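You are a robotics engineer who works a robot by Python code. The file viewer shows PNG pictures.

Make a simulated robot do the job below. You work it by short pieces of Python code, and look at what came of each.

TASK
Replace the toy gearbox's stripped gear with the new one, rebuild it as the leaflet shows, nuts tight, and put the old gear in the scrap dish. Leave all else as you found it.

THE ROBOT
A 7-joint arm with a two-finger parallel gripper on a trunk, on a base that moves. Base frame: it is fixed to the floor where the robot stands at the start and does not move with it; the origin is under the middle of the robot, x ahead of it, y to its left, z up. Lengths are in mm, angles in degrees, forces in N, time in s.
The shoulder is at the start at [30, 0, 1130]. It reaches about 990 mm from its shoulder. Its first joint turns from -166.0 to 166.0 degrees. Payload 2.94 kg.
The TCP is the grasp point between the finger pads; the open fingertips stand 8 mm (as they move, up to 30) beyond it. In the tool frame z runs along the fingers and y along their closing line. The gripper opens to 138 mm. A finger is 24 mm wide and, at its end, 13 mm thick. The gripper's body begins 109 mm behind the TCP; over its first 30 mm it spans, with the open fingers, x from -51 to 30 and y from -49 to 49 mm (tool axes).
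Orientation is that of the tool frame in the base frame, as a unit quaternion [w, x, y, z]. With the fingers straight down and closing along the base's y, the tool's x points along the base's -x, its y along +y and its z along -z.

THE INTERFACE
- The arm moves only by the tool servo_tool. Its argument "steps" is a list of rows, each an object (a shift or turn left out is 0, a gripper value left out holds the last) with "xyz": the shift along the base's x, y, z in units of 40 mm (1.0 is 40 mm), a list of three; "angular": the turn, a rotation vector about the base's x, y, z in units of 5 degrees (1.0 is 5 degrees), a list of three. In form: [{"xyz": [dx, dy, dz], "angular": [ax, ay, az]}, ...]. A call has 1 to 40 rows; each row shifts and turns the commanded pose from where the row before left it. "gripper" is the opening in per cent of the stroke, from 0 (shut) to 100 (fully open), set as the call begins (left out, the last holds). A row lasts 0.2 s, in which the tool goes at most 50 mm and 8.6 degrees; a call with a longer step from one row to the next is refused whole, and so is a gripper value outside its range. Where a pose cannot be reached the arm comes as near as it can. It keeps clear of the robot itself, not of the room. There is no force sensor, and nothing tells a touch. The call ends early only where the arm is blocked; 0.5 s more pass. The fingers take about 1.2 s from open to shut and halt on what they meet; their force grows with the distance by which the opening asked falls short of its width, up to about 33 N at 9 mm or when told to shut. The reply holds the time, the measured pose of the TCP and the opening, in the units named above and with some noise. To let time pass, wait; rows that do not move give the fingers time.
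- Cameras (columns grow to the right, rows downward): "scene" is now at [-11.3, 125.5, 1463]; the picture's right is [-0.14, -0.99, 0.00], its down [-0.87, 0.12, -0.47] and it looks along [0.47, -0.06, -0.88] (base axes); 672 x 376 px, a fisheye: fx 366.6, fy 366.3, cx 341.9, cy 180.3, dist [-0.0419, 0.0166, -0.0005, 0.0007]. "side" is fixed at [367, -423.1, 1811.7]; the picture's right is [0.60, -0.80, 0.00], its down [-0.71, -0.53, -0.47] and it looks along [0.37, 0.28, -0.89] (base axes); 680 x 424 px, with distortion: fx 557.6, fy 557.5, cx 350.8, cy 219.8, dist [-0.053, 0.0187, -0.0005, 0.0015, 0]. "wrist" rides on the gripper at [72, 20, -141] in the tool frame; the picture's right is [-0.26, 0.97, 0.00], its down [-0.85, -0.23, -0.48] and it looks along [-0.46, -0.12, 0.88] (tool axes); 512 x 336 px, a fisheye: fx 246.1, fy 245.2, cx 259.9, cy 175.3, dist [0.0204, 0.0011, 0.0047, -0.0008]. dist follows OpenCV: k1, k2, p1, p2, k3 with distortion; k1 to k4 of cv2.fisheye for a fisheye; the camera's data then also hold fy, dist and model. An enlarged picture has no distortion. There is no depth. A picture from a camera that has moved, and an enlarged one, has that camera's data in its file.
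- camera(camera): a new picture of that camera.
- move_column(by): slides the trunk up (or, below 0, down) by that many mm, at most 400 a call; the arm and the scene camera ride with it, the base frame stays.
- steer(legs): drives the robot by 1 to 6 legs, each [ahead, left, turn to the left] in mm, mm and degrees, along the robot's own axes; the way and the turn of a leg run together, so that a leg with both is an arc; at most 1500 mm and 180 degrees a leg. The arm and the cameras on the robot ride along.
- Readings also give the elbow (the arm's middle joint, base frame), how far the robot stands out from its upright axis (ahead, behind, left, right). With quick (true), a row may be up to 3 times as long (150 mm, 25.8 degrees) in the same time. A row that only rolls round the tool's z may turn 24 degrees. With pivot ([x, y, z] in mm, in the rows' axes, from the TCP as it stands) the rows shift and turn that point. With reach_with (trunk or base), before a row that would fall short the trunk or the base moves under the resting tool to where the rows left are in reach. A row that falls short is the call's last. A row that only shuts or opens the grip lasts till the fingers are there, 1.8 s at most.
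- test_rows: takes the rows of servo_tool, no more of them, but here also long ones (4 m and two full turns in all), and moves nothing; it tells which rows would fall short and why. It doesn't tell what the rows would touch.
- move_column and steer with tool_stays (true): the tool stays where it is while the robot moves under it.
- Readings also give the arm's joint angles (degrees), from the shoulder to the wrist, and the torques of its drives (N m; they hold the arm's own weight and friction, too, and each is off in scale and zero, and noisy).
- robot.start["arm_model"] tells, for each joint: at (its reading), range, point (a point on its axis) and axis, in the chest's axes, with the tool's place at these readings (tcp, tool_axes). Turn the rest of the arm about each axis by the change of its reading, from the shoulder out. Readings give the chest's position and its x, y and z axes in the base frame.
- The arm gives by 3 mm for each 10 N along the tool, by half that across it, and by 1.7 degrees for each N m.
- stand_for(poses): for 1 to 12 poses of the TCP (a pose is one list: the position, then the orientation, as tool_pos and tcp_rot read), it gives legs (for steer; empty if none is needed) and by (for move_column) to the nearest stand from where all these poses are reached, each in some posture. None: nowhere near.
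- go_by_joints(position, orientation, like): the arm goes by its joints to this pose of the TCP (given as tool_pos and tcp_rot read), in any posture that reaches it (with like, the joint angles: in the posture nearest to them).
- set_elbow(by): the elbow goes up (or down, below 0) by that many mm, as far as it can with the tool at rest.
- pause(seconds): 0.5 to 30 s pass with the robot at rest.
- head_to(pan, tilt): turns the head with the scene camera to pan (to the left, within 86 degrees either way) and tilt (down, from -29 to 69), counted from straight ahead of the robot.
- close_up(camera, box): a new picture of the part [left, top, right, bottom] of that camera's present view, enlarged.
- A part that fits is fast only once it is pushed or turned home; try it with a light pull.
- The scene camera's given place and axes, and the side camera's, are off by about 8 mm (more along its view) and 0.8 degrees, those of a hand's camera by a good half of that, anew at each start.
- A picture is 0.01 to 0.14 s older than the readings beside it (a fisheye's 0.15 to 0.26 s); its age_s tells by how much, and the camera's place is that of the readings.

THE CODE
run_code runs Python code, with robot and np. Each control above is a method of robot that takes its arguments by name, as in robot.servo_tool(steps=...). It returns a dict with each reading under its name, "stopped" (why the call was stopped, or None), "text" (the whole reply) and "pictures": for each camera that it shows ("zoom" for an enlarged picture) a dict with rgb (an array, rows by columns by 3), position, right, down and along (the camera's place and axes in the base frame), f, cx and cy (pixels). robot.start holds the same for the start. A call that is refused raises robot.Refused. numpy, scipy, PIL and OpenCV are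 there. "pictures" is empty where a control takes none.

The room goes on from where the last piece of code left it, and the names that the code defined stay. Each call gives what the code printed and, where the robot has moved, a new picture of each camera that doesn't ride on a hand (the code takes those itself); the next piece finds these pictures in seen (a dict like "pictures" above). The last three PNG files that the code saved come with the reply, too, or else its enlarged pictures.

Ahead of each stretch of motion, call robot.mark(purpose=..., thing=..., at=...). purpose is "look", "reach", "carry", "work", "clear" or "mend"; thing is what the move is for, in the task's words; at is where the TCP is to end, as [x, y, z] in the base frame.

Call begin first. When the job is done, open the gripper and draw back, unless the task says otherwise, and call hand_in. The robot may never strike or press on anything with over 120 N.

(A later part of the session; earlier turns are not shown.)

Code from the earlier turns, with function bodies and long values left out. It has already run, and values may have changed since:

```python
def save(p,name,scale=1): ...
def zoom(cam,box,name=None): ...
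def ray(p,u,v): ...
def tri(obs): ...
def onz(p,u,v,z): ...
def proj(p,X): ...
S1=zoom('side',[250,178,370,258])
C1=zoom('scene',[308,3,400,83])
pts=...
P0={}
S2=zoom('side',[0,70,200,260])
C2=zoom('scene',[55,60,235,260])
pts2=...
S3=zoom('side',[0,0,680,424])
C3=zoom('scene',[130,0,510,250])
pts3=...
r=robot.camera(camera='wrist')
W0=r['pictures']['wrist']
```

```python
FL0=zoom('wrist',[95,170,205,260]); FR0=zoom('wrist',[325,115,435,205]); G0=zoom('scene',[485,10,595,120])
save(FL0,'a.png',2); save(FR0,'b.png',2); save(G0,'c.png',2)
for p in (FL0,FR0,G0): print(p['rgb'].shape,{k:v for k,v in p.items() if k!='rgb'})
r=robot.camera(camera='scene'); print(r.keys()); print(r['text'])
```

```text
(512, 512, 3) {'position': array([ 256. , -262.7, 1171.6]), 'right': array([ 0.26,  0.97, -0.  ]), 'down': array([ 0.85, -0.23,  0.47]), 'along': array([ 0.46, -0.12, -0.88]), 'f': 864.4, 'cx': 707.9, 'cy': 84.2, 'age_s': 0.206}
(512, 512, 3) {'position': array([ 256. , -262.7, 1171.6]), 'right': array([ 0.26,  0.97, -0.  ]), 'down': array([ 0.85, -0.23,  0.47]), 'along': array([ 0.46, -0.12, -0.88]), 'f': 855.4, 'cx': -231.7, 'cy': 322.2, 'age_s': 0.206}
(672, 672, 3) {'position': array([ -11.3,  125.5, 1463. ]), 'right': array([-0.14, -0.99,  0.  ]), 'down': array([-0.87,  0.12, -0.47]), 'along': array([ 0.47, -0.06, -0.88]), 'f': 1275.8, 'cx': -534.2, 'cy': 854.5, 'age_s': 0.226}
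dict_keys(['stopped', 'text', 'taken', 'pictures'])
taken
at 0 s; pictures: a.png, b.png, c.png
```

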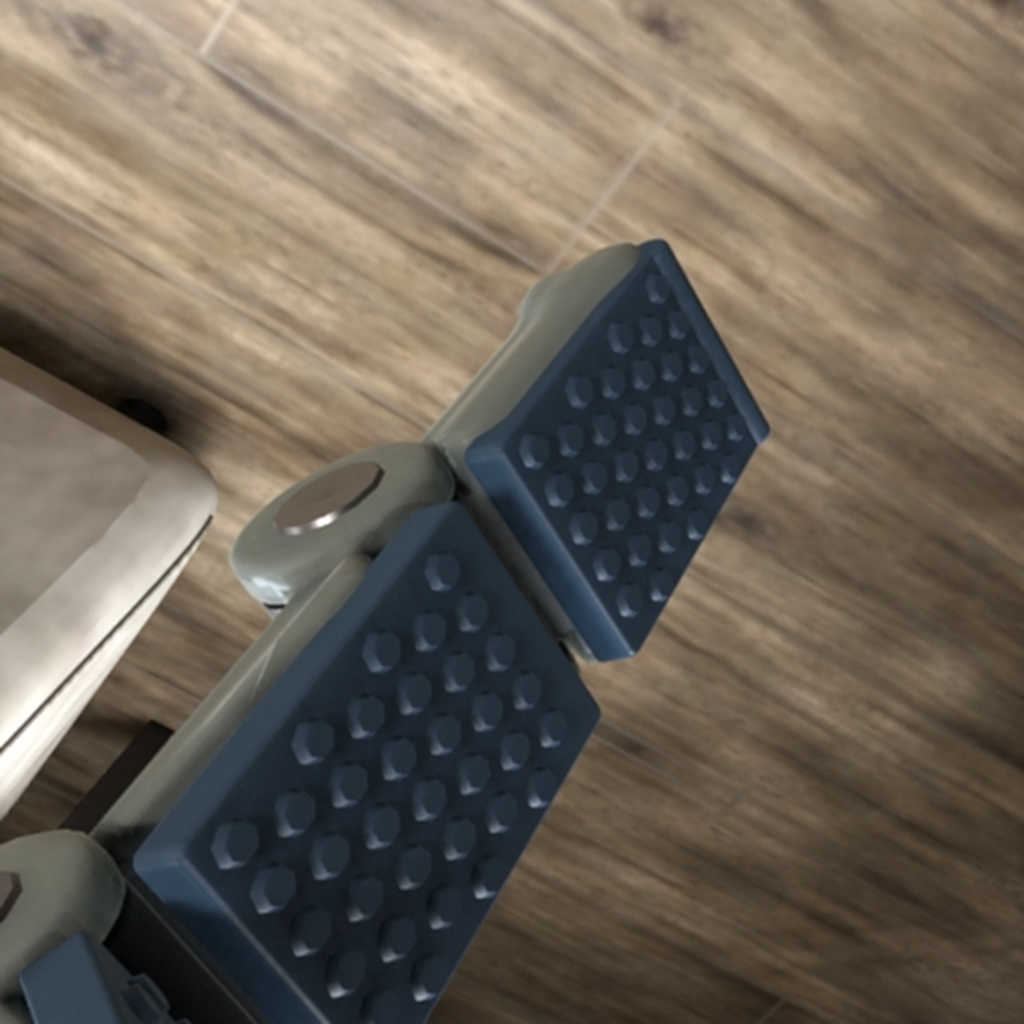

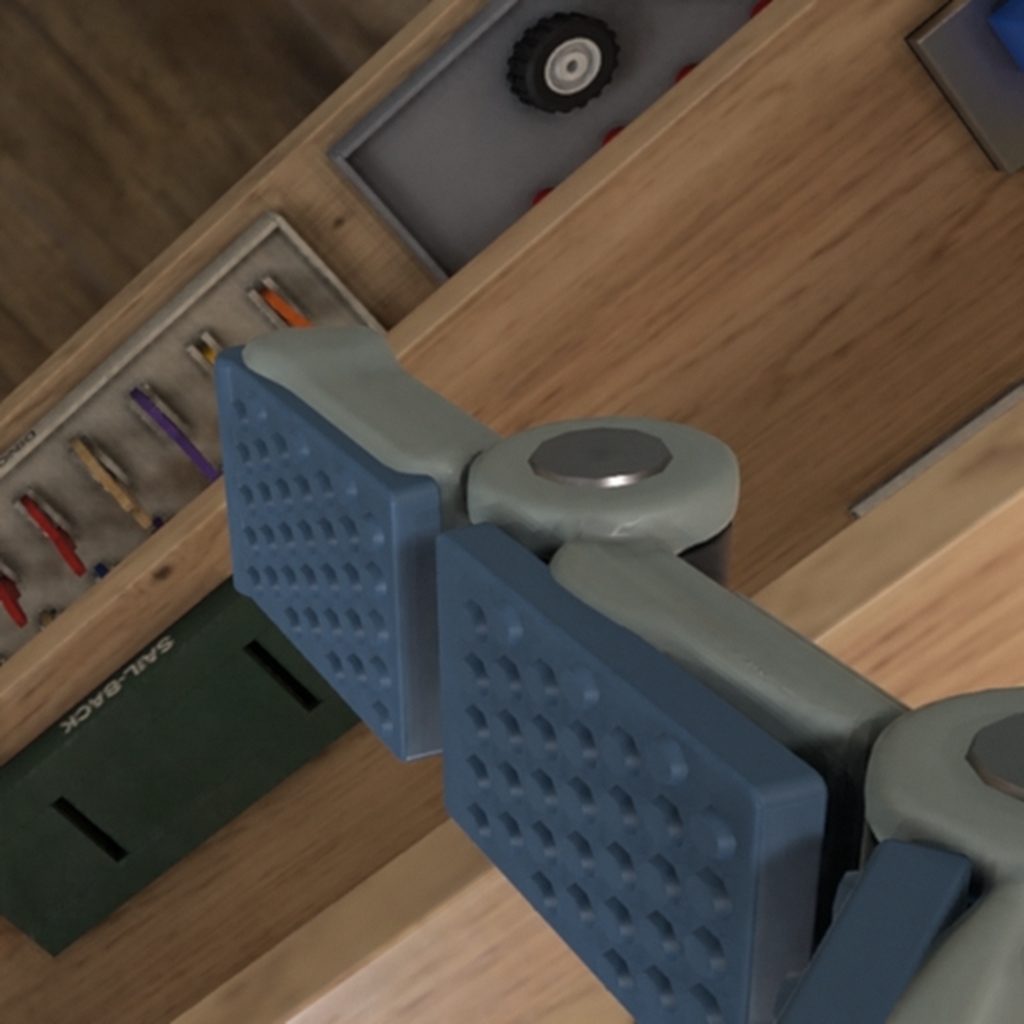

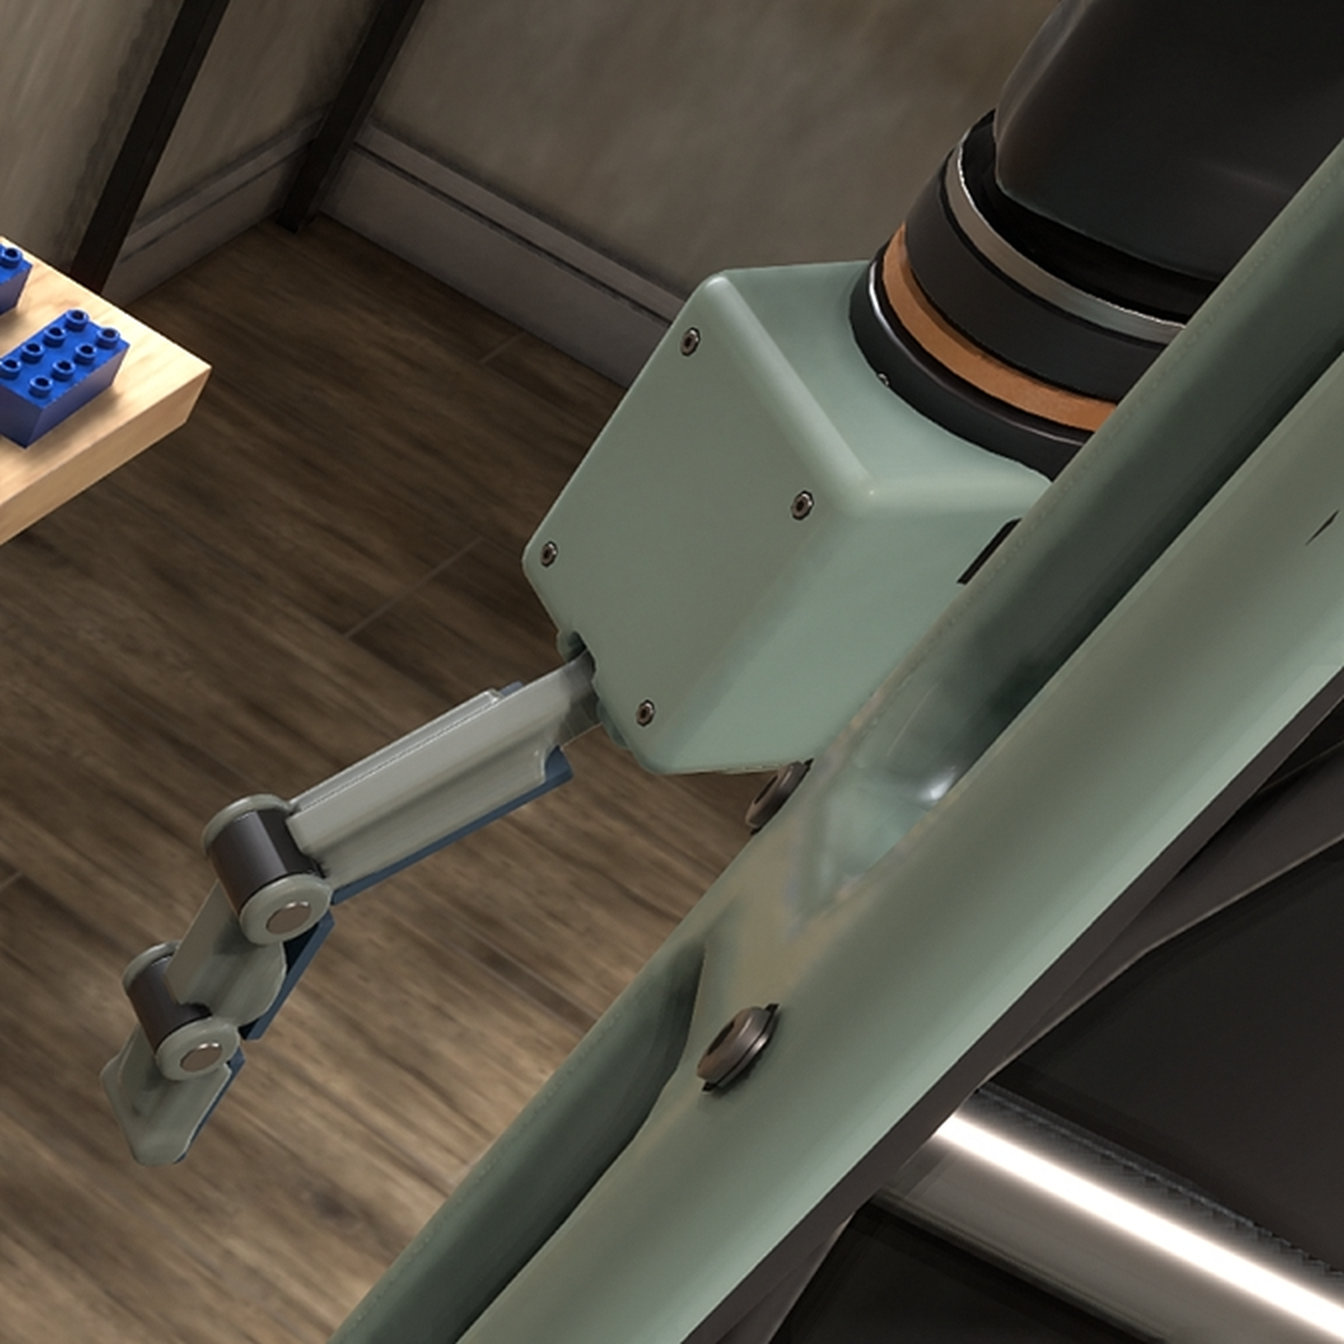

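```python
from scipy.optimize import least_squares
from scipy.spatial.transform import Rotation as Rot
obs=[]
for d,(S,C) in ((pts,(S1,C1)),(pts2,(S2,C2)),(pts3,(S3,C3))):
    for k,(a,b) in d.items():
        obs.append((k,0,S,a[0]/2-.25,a[1]/2-.25)); obs.append((k,1,C,b[0]/2-.25,b[1]/2-.25))
names=list(P0.keys())
def corr(p,c):
    R=Rot.from_rotvec(np.radians(c[3:])).as_matrix()
    q={k:v for k,v in p.items()}
    q['position']=np.array(p['position'])+c[:3]
    for a in ('right','down','along'): q[a]=R@np.array(p[a])
    return q
groups=[['nutFL','nutNL','nutFR','nutNR'],['sprF','sprN'],['pinF1','pinF2','pinF3','pinN1','pinN2','pinN3'],['scrNL','scrNR'],['baseNL','baseNR'],['trFL','trFR','trNR'],['peg1','peg2','peg3','peg4'],['railF_L','railF_R','railN_L','railN_R'],['leafL','br1','bl1','bl2','br2','benchR','trNRb','yplate'],['tl1','tr1']]
def res(x):
    cs=x[:12].reshape(2,6); X=dict(zip(names,x[12:].reshape(-1,3)))
    out=[]
    for k,ci,p,u,v in obs:
        q=corr(p,cs[ci]); out+=list((proj(q,X[k])-[u,v])/(1.0 if not k.startswith('dish') else 4))
    for c in cs: out+=list(c[:3]/6)+list(c[3:]/0.5)
    for g in groups:
        z=np.array([X[k][2] for k in g]); out+=list((z-z.mean())/(1.0 if len(g)!=8 else 2))
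    return np.array(out)
x0=np.r_[np.zeros(12),np.array([P0[k] for k in names]).ravel()]
s=least_squares(res,x0,loss='soft_l1')
CS=s.x[:12].reshape(2,6); P1=dict(zip(names,s.x[12:].reshape(-1,3)))
print(CS, s.cost)
for k in names: print(k,P1[k])
```

```text
[[ 3.24  2.07 -0.34 -0.08  0.31 -0.64]
 [-3.24 -2.07  0.34 -0.98  0.77  0.12]] 13.392023335987819
nutFL [735.88  55.89 830.06]
nutNL [691.44  31.   830.41]
nutFR [820.29 -92.62 830.4 ]
nutNR [ 775.7  -117.56  830.66]
sprF [797.39 -52.75 829.59]
sprN [753.21 -77.88 829.85]
scrNL [663.83  33.46 751.97]
scrNR [ 764.14 -143.41  752.47]
pinF1 [758.65  16.15 818.17]
pinF2 [770.67  -5.23 817.8 ]
pinF3 [784.2  -28.99 817.98]
pinN1 [714.65  -8.69 818.  ]
pinN2 [726.71 -29.97 817.91]
pinN3 [740.28 -53.9  817.92]
motN [704.56   8.49 792.04]
baseNL [653.55  36.14 750.61]
baseNR [ 761.37 -154.18  750.37]
trFL [623.93 871.14 753.16]
trFR [814.97 579.26 753.23]
trNR [419.86 323.91 752.89]
trNRb [416.43 321.93 742.42]
peg1 [687.86 680.24 745.29]
peg2 [641.46 649.63 745.21]
peg3 [594.72 619.83 744.98]
peg4 [547.44 589.54 745.15]
railF_L [603.29 574.89 752.1 ]
railF_R [649.47 504.69 751.5 ]
railN_L [499.04 508.9  752.03]
railN_R [544.94 437.08 751.4 ]
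new [539.45 761.59 751.08]
leafL [719.65 343.59 745.89]
yplate [680.71 427.32 743.99]
tl1 [ 846.34  424.15 1011.01]
tr1 [1073.8    65.43 1011.08]
br1 [949.02 -16.03 744.78]
bl1 [721.6  343.63 745.44]
tl2 [1031.7    -6.01 1012.05]
bl2 [911.17 -93.19 744.5 ]
br2 [1159.47 -444.45  744.39]
benchR [ 950.62 -595.06  743.95]
dishNL [524.51 225.88 762.86]
dishFR [664.32 196.66 760.25]
dishFL [585.37 282.76 766.33]
dishNR [603.3  140.49 759.99]
at 0 s; pictures: none, as the robot has not moved
```

```python
B0=zoom('scene',[270,215,530,376]); save(B0,'a.png',2)
B1=zoom('wrist',[220,0,460,120]); save(B1,'b.png',2)
C3c=corr(C3,CS[1]); S3c=corr(S3,CS[0])
th=np.radians(33); n=np.array([np.cos(th),np.sin(th),0]); t=np.array([np.sin(th),-np.cos(th),0])
for uv in [(0,529),(600,563),(1175,599)]:
    x=onz(S3c,uv[0]/2,uv[1]/2,744); print(x,x@t,x@n)
for k in ['nutFL','nutNL','nutFR','nutNR','new','trNR','trFL','trFR','railF_L','railF_R','railN_L','railN_R','peg4','dishNL','dishFR','tl1','tr1','br1','bl1','tl2','bl2']:
    print(k,round(P1[k]@t),round(P1[k]@n),round(P1[k][2]))
```

```text
[290.11 449.27 744.  ] -218.78641964853307 488.0011690479619
[634.42 -92.23 744.  ] 422.88149442276864 481.83513540085477
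[ 950.46 -596.23  744.  ] 1017.6972035956023 472.39842464193435
nutFL 354 648 830
nutNL 351 597 830
nutFR 524 638 830
nutNR 521 587 831
new -345 867 751
trNR -43 529 753
trFL -391 998 753
trFR -42 999 753
railF_L -154 819 752
railF_R -70 820 751
railN_L -155 696 752
railN_R -70 695 751
peg4 -196 780 745
dishNL 96 563 763
dishFR 197 664 760
tl1 105 941 1011
tr1 530 936 1011
br1 530 787 745
bl1 105 792 745
tl2 567 862 1012
bl2 574 713 745
at 0 s; pictures: a.png, b.png
```

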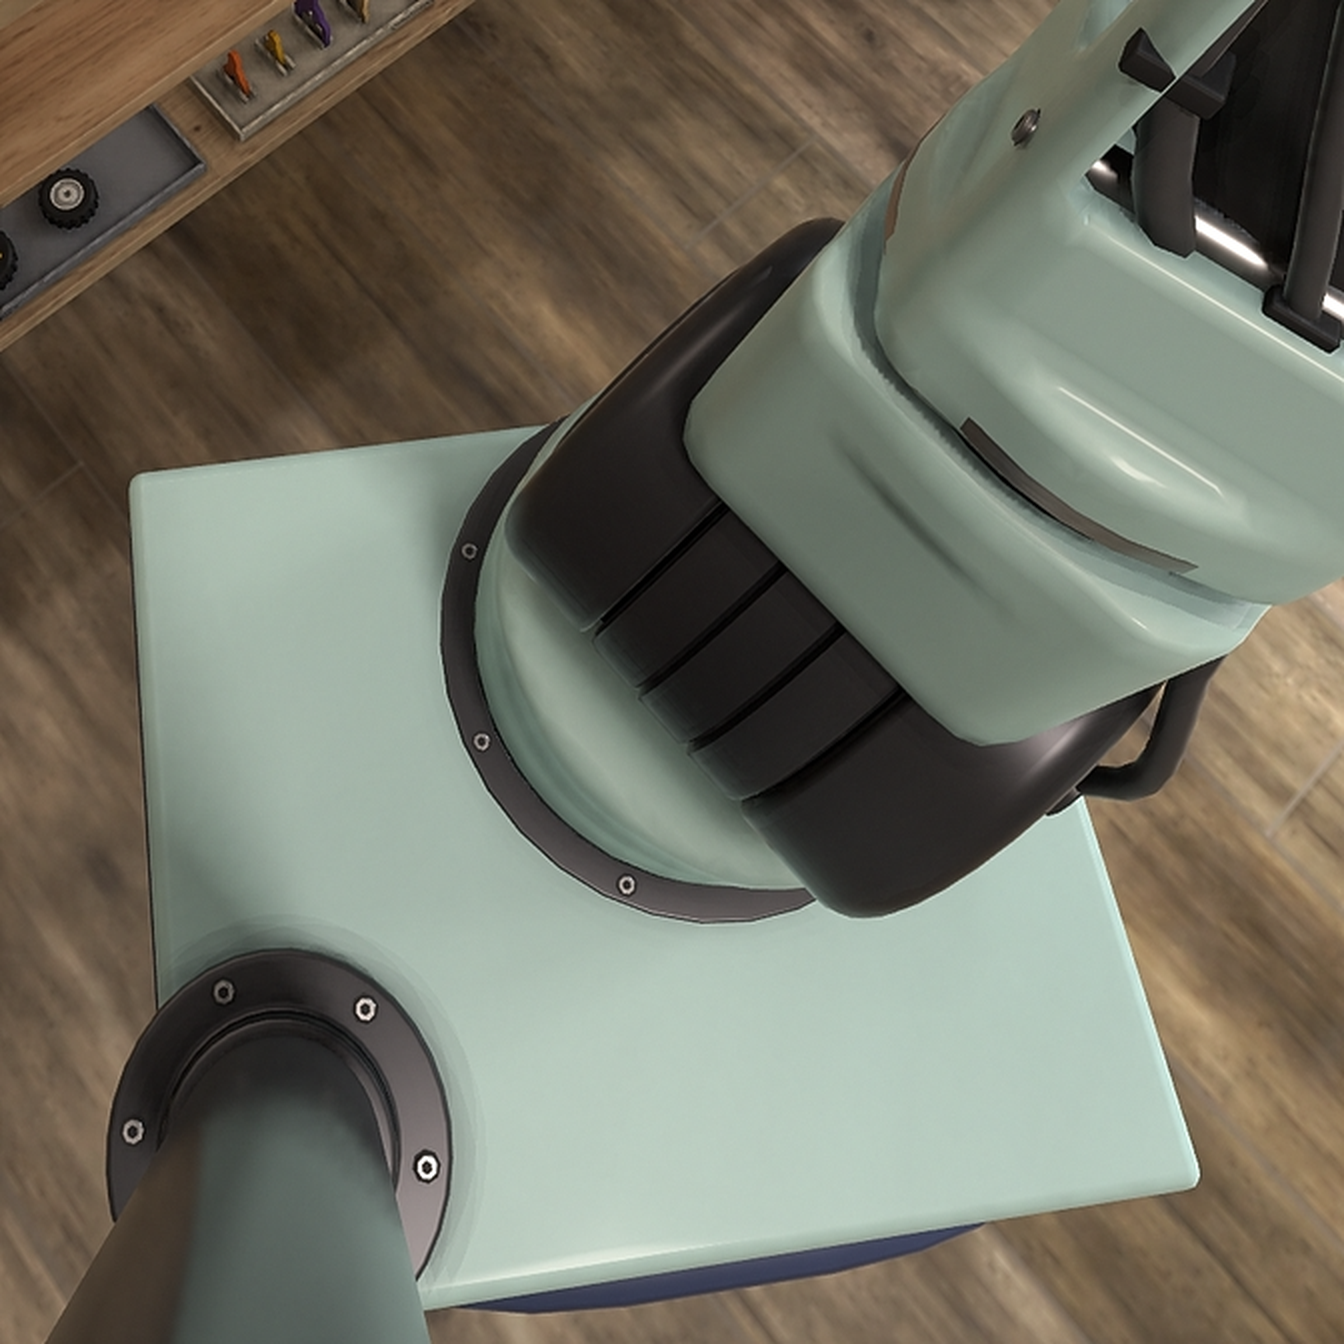

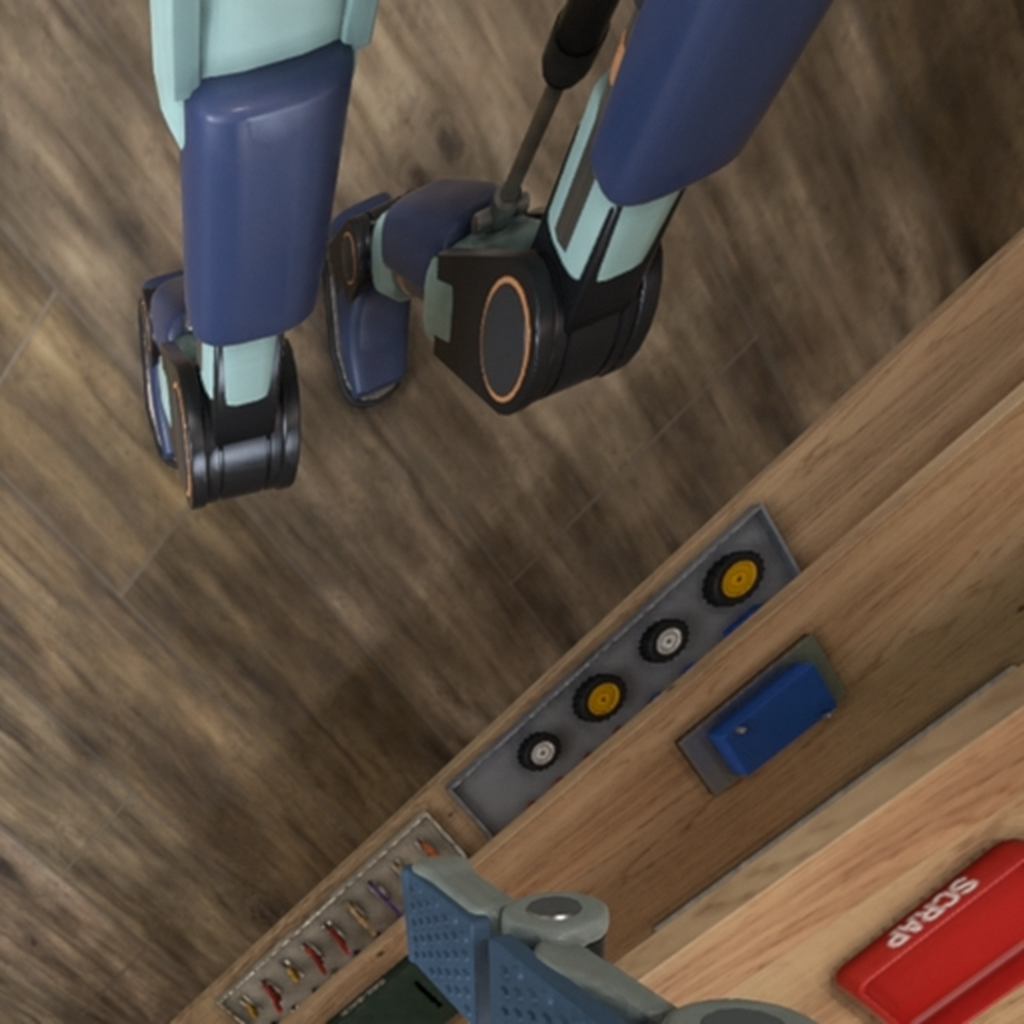

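```python
def Rdown(yaw):  # yaw 0: tool x = -X, y=+Y, z=-Z
    return Rot.from_euler('z',yaw,degrees=True)*Rot.from_quat([0,1,0,0])
def wxyz(R):
    q=R.as_quat(); return [float(q[3]),float(q[0]),float(q[1]),float(q[2])]
def UV(u,v,z): return u*t+v*n+np.array([0,0,z])
r=robot.test_rows(steps=[{'xyz':[0,0,0]}]); print(r)
poses=[list(map(float,P1['nutFR']+[0,0,20]))+wxyz(Rdown(30)),list(map(float,P1['new']+[0,0,20]))+wxyz(Rdown(60)),list(map(float,P1['nutNL']+[0,0,20]))+wxyz(Rdown(30))]
r=robot.stand_for(poses=poses); print(r)
r=robot.stand_for(poses=[poses[0],poses[2],list(map(float,UV(-112,757,790)))+wxyz(Rdown(30))]); print(r)
```

```text
{'stopped': None, 'text': 'every row is in reach', 'every row is in reach': '', 'pictures': {}}
{'stopped': None, 'text': 'legs: [[225.0, 150.0, 0.0]]\nby: -100.0', 'legs': [[225.0, 150.0, 0.0]], 'by': -100.0, 'pictures': {}}
{'stopped': None, 'text': 'legs: [[300.0, 0.0, 0.0]]\nby: 0.0', 'legs': [[300.0, 0.0, 0.0]], 'by': 0.0, 'pictures': {}}
at 0 s; pictures: scene, side
```

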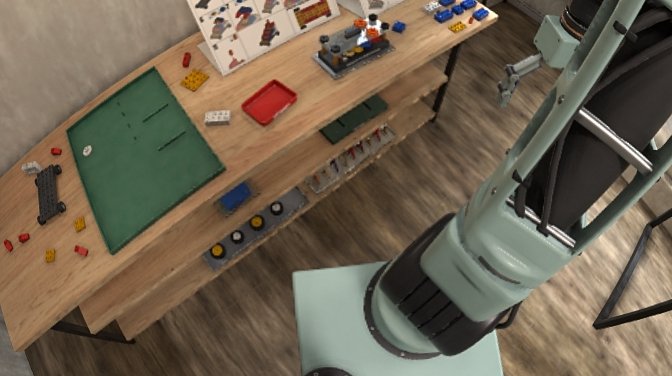

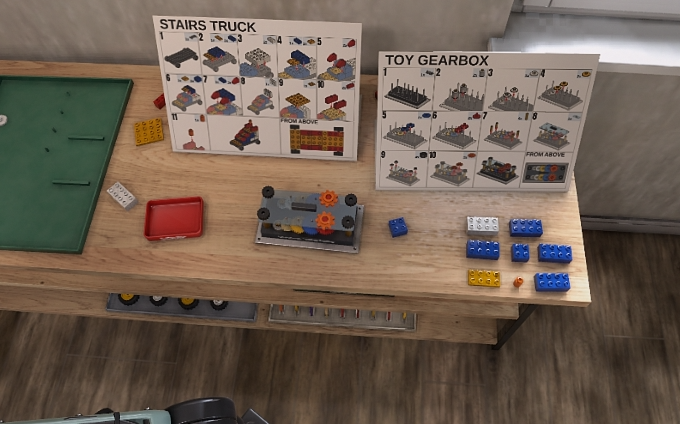

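```python
for a,b in [((990,683),(1043,695)),((1031,628),(1087,576))]:
    x,e=tri([(S3c,a[0]/2,a[1]/2),(C3c,b[0]/2,b[1]/2)]); print(x,x@t,x@n,e)
for uv,yy in [((245,500),-100),((510,410),70)]:
    o,d=ray(B1,uv[0]/2,uv[1]/2); print(o+d*(yy-o[1])/d[1])
AM=robot.start['arm_model']
def fk(q,chest=np.zeros(3),Rc=np.eye(3),allpts=False):
    R=np.eye(3);p=np.zeros(3);P=[]
    for i in range(7):
        a=np.array(AM['axis'][i]);a=a/np.linalg.norm(a);c=np.array(AM['point'][i])
        Ri=Rot.from_rotvec(a*np.radians(q[i]-AM['at'][i])).as_matrix()
        P.append(chest+Rc@(R@c+p))
        p=R@(c-Ri@c)+p;R=R@Ri
    pos=chest+Rc@(R@np.array(AM['tcp'])+p);Rt=Rc@R@np.array(AM['tool_axes']).T
    return (pos,Rt,P) if allpts else (pos,Rt)
best=0
for q4 in range(2,40,2):
    q=list(AM['at']);q[3]=q4;_,_,P=fk(q,allpts=True);print(q4,round(np.linalg.norm(P[5]-P[1]),1),end='; ')
print(robot.start['text'])
```

```text
[1024.34 -525.42   34.97] 998.5484753420391 572.92004382009 [2.3928149880826384, 2.3928149880826943]
[1022.19 -517.06  322.  ] 990.365212894866 575.6741801368206 [2.213963044427638, 2.2139630444277456]
[ 173.26 -100.    179.64]
[194.73  70.   470.46]
2 711.2; 4 712.0; 6 712.7; 8 713.1; 10 713.3; 12 713.3; 14 713.1; 16 712.7; 18 712.0; 20 711.2; 22 710.1; 24 708.8; 26 707.3; 28 705.5; 30 703.6; 32 701.4; 34 699.1; 36 696.5; 38 693.7; time_s: 0.0
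tool_pos: [327.5, -280.2, 1030.5]
tcp_rot: [0.0, 0.0, 1.0, 0.0]
gripper_width: 138.0
joint angles: [56.1, 11.7, 14.2, 113.8, -3.5, 54.9, -40.2]
joint torques: [-0.06, -12.57, 0.15, -6.59, -0.01, 0.12, -0.08]
elbow: [92.5, -80.8, 1474.3]
trunk travel left (down, up): [-350.0, 104.0]
robot x, y, heading: [-0.6, -3.9, -0.0]
stands out: [380.0, 283.0, 283.0, 375.0]
chest position: [-0.2, 1.0, 1130.1]
chest axes: [[1.0, 0.0, 0.0], [0.0, 1.0, 0.0], [0.0, 0.0, 1.0]]
head pan, tilt: [-7.9, 61.9]
at 0 s; pictures: none, as the robot has not moved
```

```python
LOG=[]
def rd(r):
    LOG.append({k:v for k,v in r.items() if k not in('pictures',)})
    return r
def brief(r):
    print('t',r['time_s'],'pos',r['tool_pos'],'rot',r['tcp_rot'],'w',r['gripper_width'],'stopped',r['stopped'])
    print('   q',r['joint angles'],'tau',r['joint torques'],'chest',r['chest position'])
robot.mark(purpose='reach',thing='toy gearbox (orange sprocket)',at=[649,-68,1030])
r=rd(robot.steer(legs=[[212,-75,33]]))
print(r['text'])
r2=robot.camera(camera='wrist'); W1=r2['pictures']['wrist']; print({k:(np.array(v).tolist()) for k,v in W1.items() if k!='rgb'})
save(W1,'a.png',2)
```

```text
time_s: 2.1
tool_pos: [650.2, -64.3, 1029.6]
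tcp_rot: [0.0, -0.287, 0.958, 0.0]
gripper_width: 138.0
joint angles: [56.0, 11.7, 14.2, 113.8, -3.5, 54.9, -40.1]
joint torques: [0.0, -12.75, 0.29, -6.25, 0.05, -0.05, -0.09]
elbow: [351.6, -26.5, 1473.9]
trunk travel left (down, up): [-350.0, 104.0]
robot x, y, heading: [222.0, -10.4, 33.4]
stands out: [380.0, 283.0, 283.0, 375.0]
chest position: [223.7, -10.7, 1129.3]
chest axes: [[0.8356, 0.5494, 0.0002], [-0.5494, 0.8356, 0.0], [-0.0001, -0.0001, 1.0]]
head pan, tilt: [-7.9, 61.9]
{'position': [583.0, -89.2, 1172.3], 'right': [-0.3118, 0.9502, -0.001], 'down': [0.836, 0.2748, 0.475], 'along': [0.4516, 0.1473, -0.88], 'f': 246.1, 'cx': 259.9, 'cy': 175.3, 'fy': 245.2, 'dist': [0.0204, 0.0011, 0.0047, -0.0008], 'model': 'fisheye', 'age_s': 0.214}
at 2 s; pictures: scene, side, a.png
```

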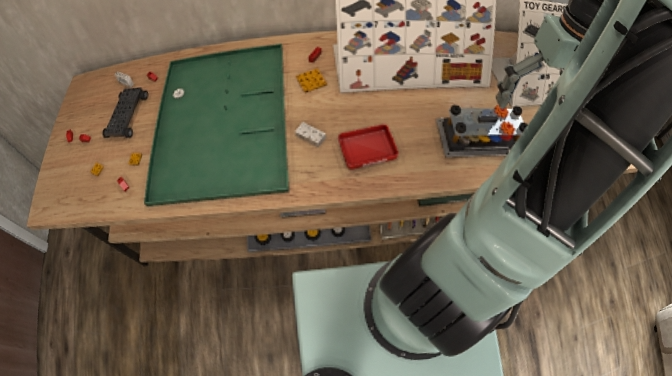

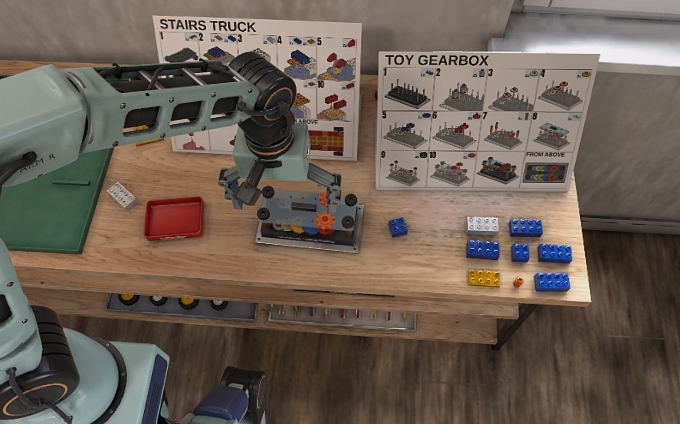

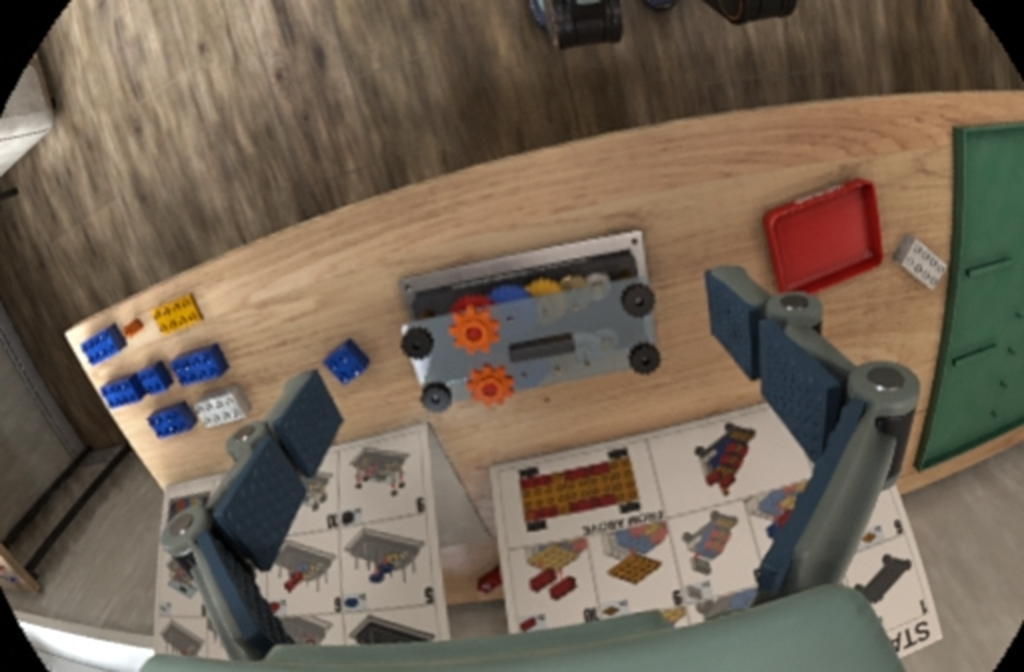

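```python
for i in range(4):
    p=robot.camera(camera='wrist')['pictures']['wrist']; print(p['position'],p['along'].tolist(),p['age_s'])
W1z=zoom('wrist',[195,100,335,215]); save(W1z,'a.png',2); print(W1z['rgb'].shape,W1z['position'],W1z['f'])
C4=zoom('scene',[432,85,532,165]); save(C4,'b.png',2); print(C4['position'])
S4=zoom('side',[205,120,355,220]); save(S4,'c.png',2)
```

```text
[ 583.   -89.2 1172.3] [0.4516, 0.1473, -0.88] 0.214
[ 583.   -89.2 1172.3] [0.4516, 0.1473, -0.88] 0.214
[ 583.   -89.2 1172.3] [0.4516, 0.1473, -0.88] 0.214
[ 583.   -89.2 1172.3] [0.4516, 0.1473, -0.88] 0.214
(512, 512, 3) [ 583.   -89.2 1172.3] 850.3
[ 145.4   88.8 1463. ]
at 2 s; pictures: a.png, b.png, c.png
```

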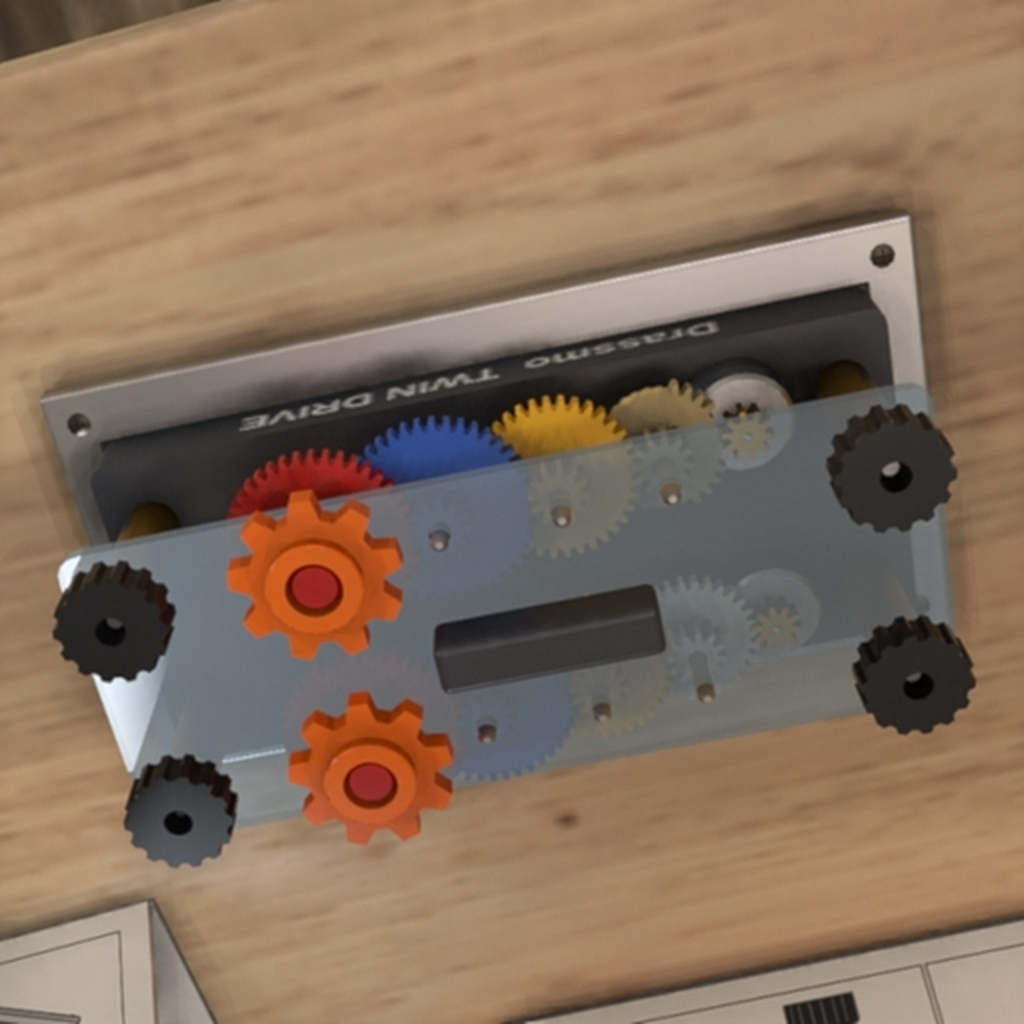

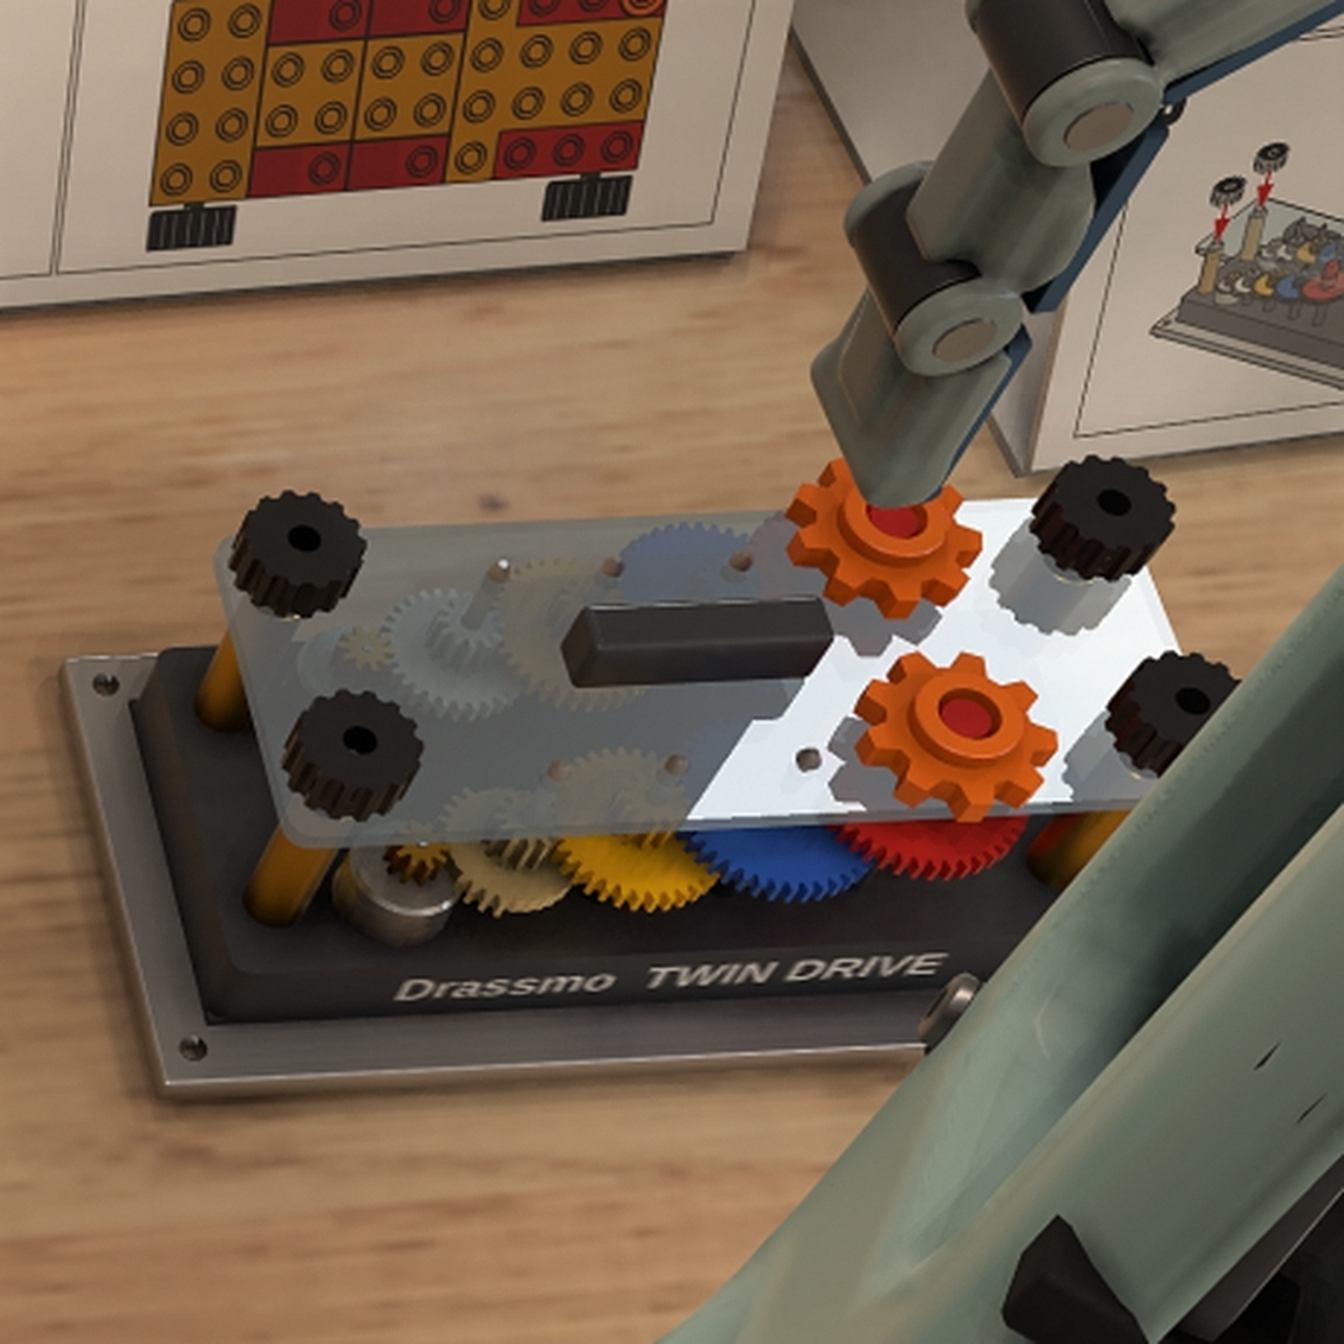

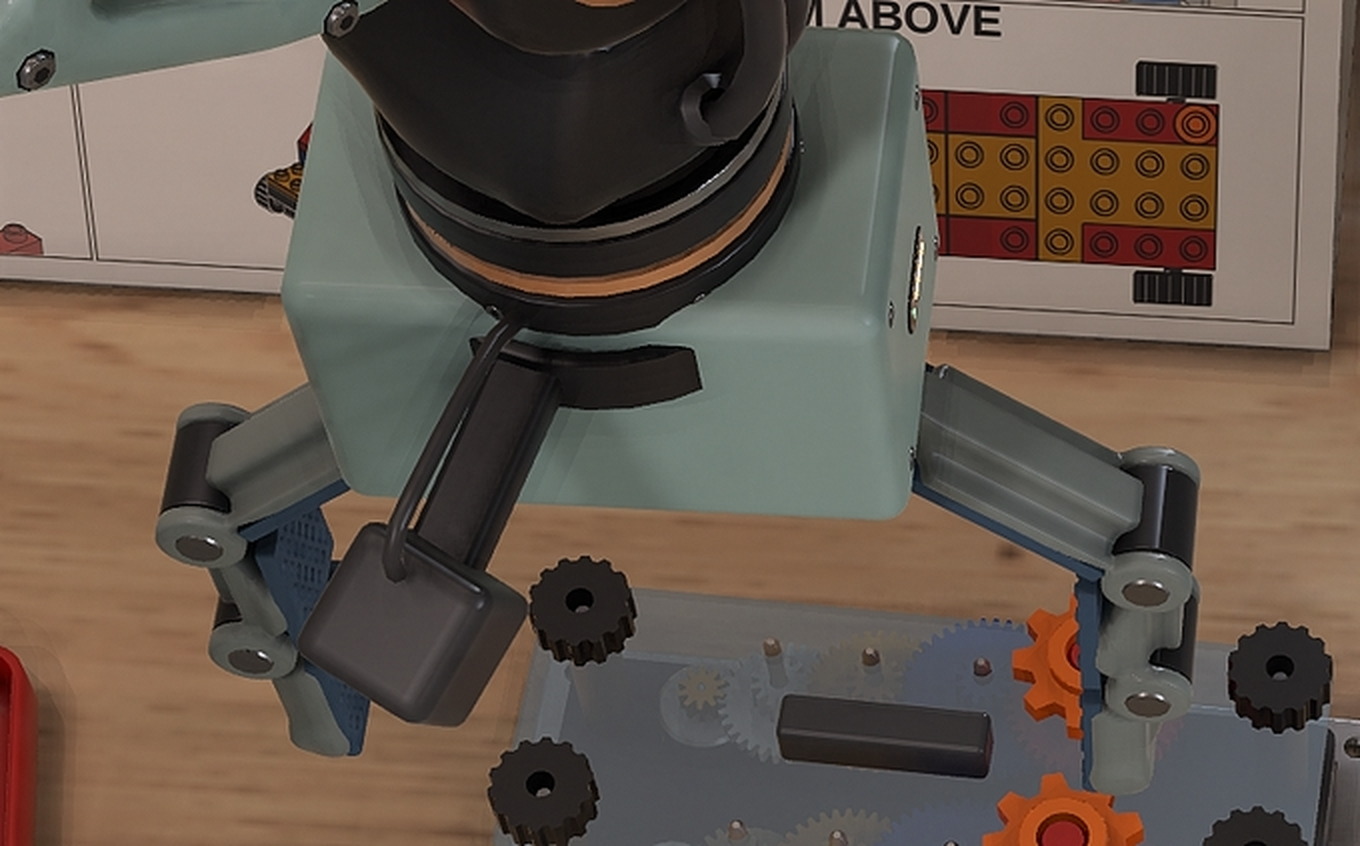

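```python
def camT(p):
    R=np.array([p['right'],p['down'],p['along']],float).T
    U,_,Vt=np.linalg.svd(R); return U@Vt,np.array(p['position'],float)
R0=Rdown(0).as_matrix()
Rc0,pc0=camT(W0)
MgR=R0.T@Rc0; Mgp=np.array([72.,20,-141])
print(MgR.T)
def toolpose(p):
    Rc,pc=camT(p); Rt=Rc@MgR.T
    return Rt,pc-Rt@Mgp
def yaw_of(Rt): return np.degrees(np.arctan2(-Rt[0,1],Rt[1,1]))
for p in (W0,W1):
    Rt,pt=toolpose(p); print(pt,yaw_of(Rt),Rt[:,2].round(4).tolist())
def ray_tool(p,u,v,MR=None,Mp=None):
    MR=MgR if MR is None else MR; Mp=Mgp if Mp is None else Mp
    d=MR@np.array([(u-p['cx'])/p['f'],(v-p['cy'])/p['f'],1]); return Mp,d/np.linalg.norm(d)
for p,yy,uvs in [(FL0,-69,[(664,243),(768,434),(500,450),(634,652),(462,503),(600,714),(186,862)]),(FR0,69,[(219,356),(235,586),(396,492),(405,757),(440,540),(446,810),(755,800)])]:
    for uv in uvs:
        o,d=ray_tool(p,uv[0]/2-.25,uv[1]/2-.25); print(uv,o+d*(yy-o[1])/d[1])
```

```text
[[-0.26  0.97  0.  ]
 [-0.85 -0.23 -0.48]
 [-0.46 -0.12  0.88]]
[ 328.  -282.7 1030.6] 2.344170214735048e-15 [0.0, 0.0, -1.0]
[ 654.16  -66.42 1031.3 ] 33.35224133630482 [0.0002, -0.0007, -1.0]
(664, 243) [ 10.88 -69.    -3.04]
(768, 434) [-11.63 -69.    -3.37]
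(500, 450) [ 11.53 -69.   -34.96]
(634, 652) [-10.1  -69.   -34.74]
(462, 503) [ 11.4  -69.   -41.08]
(600, 714) [-10.12 -69.   -41.49]
(186, 862) [ 11.69 -69.   -73.12]
(219, 356) [ 3.26 69.   16.4 ]
(235, 586) [-22.82  69.    17.58]
(396, 492) [  5.8   69.   -22.19]
(405, 757) [-18.61  69.   -22.1 ]
(440, 540) [  5.09  69.   -29.29]
(446, 810) [-19.01  69.   -29.26]
(755, 800) [  6.68  69.   -65.25]
at 2 s; pictures: none, as the robot has not moved
```

```python
VIEWS=[]   # wrist views kept for calibration
def now():
    p=robot.camera(camera='wrist')['pictures']['wrist']; Rt,pt=toolpose(p); return Rt,pt,p
def rounded(P,rad):
    P=[np.array(p,float) for p in P]; out=[P[0]]
    if np.isscalar(rad): rad=[rad]*len(P)
    for i in range(1,len(P)-1):
        a,b,c=P[i-1],P[i],P[i+1]; la,lc=np.linalg.norm(a-b),np.linalg.norm(c-b)
        ra=min(rad[i-1],la*(0.5 if i>1 else 0.999)); rc=min(rad[i-1],lc*(0.5 if i<len(P)-2 else 0.999))
        A=b+(a-b)*ra/max(la,1e-9); C=b+(c-b)*rc/max(lc,1e-9)
        for s in np.linspace(0,1,25): out.append((1-s)**2*A+2*s*(1-s)*b+s*s*C)
    out.append(P[-1]); return np.array(out)
def plan(R0_,P,dyaw=0,Rend=None,rad=40,vmax=44,v0=10,v1=8,acc=12,turn=(0,1),amax=8.0):
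    """rows along rounded polyline P (P[0] = present), turning dyaw about z (and on to Rend) between fractions turn of the way"""
    C=rounded(P,rad); s=np.r_[0,np.cumsum(np.linalg.norm(np.diff(C,axis=0),axis=1))]; L=max(s[-1],1e-6)
    S=np.linspace(0,L,600); X=np.stack([np.interp(S,s,C[:,i]) for i in range(3)],1)
    f=np.clip((S/L-turn[0])/(turn[1]-turn[0]),0,1); g=0.5*f+0.5*f*f*(3-2*f)
    fix=np.zeros(3) if Rend is None else Rot.from_matrix(Rot.from_euler('z',-dyaw,degrees=True).as_matrix()@Rend@R0_.T).as_rotvec()
    ang=abs(dyaw)+np.degrees(np.linalg.norm(fix))
    v=np.minimum(vmax,np.minimum(np.sqrt(v0**2+2*acc*S),np.sqrt(v1**2+2*acc*(L-S))))
    dt=np.maximum(np.diff(S)/((v[1:]+v[:-1])/2),np.diff(g)*ang/amax); T=np.r_[0,np.cumsum(dt)]
    N=max(1,int(np.ceil(T[-1]-1e-6))); Tk=np.linspace(0,T[-1],N+1)
    Xk=np.stack([np.interp(Tk,T,X[:,i]) for i in range(3)],1); gk=np.interp(Tk,T,g)
    Rk=[Rot.from_euler('z',dyaw*a,degrees=True)*Rot.from_rotvec(fix*a) for a in gk]
    return [{'xyz':[float(a) for a in (Xk[i+1]-Xk[i])/40],'angular':[float(a) for a in np.degrees((Rk[i+1]*Rk[i].inv()).as_rotvec())/5]} for i in range(N)]
def wrap(a): return (a+180)%360-180
def send(rows,w=None,quiet=False,**kw):
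    if w is not None: kw['gripper']=float(np.clip(w/138*100,0,100))
    r=rd(robot.servo_tool(steps=rows,**kw))
    if not quiet: brief(r)
    return r
Rt,pt,_=now()
tgt=np.array([753,-78,897.])
rows=plan(Rt,[pt,[735,-76,985],tgt],dyaw=75-yaw_of(Rt),Rend=Rdown(75).as_matrix(),rad=60,vmax=35)
print(len(rows),robot.test_rows(steps=rows)['text'])
robot.mark(purpose='reach',thing='near orange sprocket',at=tgt.tolist())
r=send(rows,w=46)
print(r['text']); print(r['pictures'].keys())
Rt,pt,p=now(); print(pt,yaw_of(Rt),Rt[:,2].round(4).tolist()); save(p,'a.png',2)
```

```text
8 every row is in reach
t 4.3 pos [750.8, -76.0, 895.1] rot [-0.001, -0.609, 0.793, -0.002] w 45.8 stopped None
   q [55.9, 38.1, 17.8, 99.6, -16.0, 44.7, -72.0] tau [-0.33, -19.02, 1.63, -5.0, 0.08, -0.04, -0.02] chest [224.4, -10.1, 1129.2]
time_s: 4.3
tool_pos: [750.8, -76.0, 895.1]
tcp_rot: [-0.001, -0.609, 0.793, -0.002]
gripper_width: 45.8
joint angles: [55.9, 38.1, 17.8, 99.6, -16.0, 44.7, -72.0]
joint torques: [-0.33, -19.02, 1.63, -5.0, 0.08, -0.04, -0.02]
elbow: [481.5, -76.7, 1392.0]
joints allow a turn about the tool's z of: [300.0, -130.0]
trunk travel left (down, up): [-350.0, 104.0]
robot x, y, heading: [222.5, -10.4, 33.4]
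stands out: [459.0, 283.0, 283.0, 400.0]
chest position: [224.4, -10.1, 1129.2]
chest axes: [[0.8353, 0.5497, 0.0], [-0.5497, 0.8353, 0.0], [0.0, 0.0, 1.0]]
head pan, tilt: [-7.9, 61.9]
dict_keys([])
[752.15 -76.56 894.53] 75.11618314403405 [-0.0012, -0.005, -1.0]
at 4 s; pictures: scene, side, a.png
```

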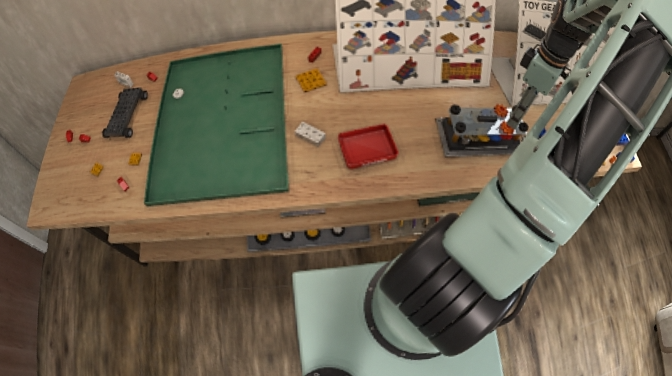

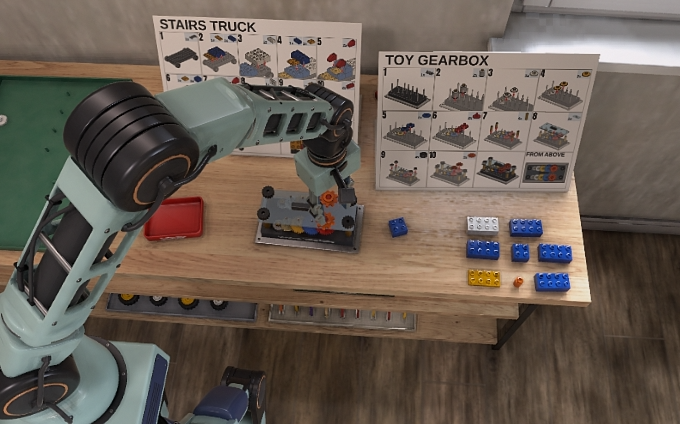

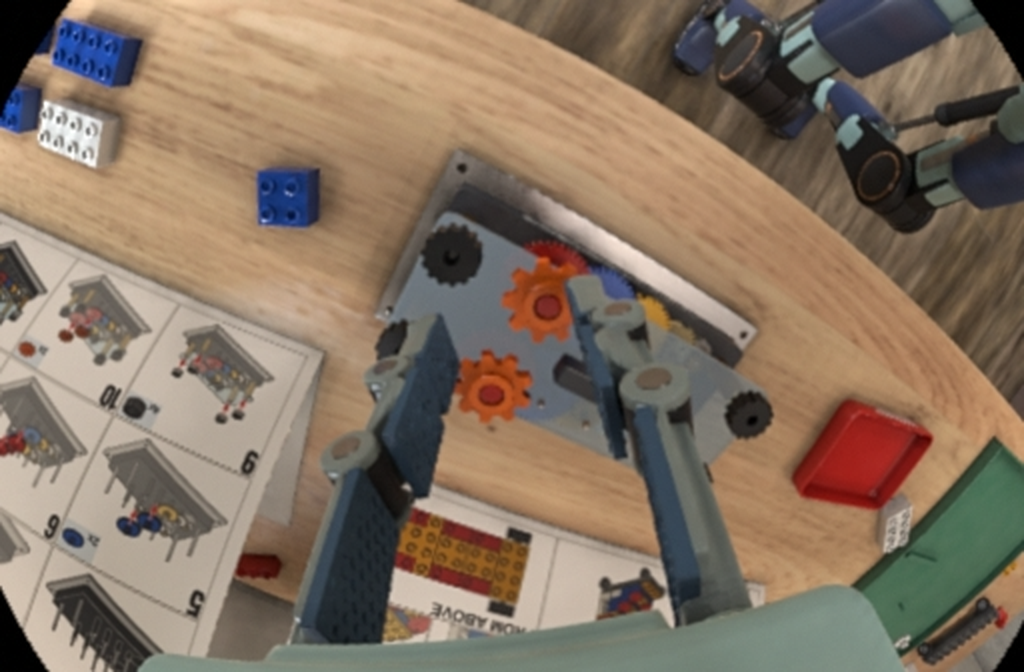

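```python
Rt,pt,W2=now(); print(pt,yaw_of(Rt),W2['age_s'])
W2a=zoom('wrist',[180,70,320,220]); save(W2a,'a.png',2)
W2b=zoom('wrist',[265,100,405,250]); save(W2b,'b.png',2)
W2c=zoom('wrist',[205,120,305,220]); save(W2c,'c.png',2)
print(W2a['position'],W2a['f'],W2c['f'])
```

```text
[752.15 -76.56 894.53] 75.11618314403405 0.195
[ 714.5 -140.3 1035.9] 771.7 1218.6
at 4 s; pictures: a.png, b.png, c.png
```

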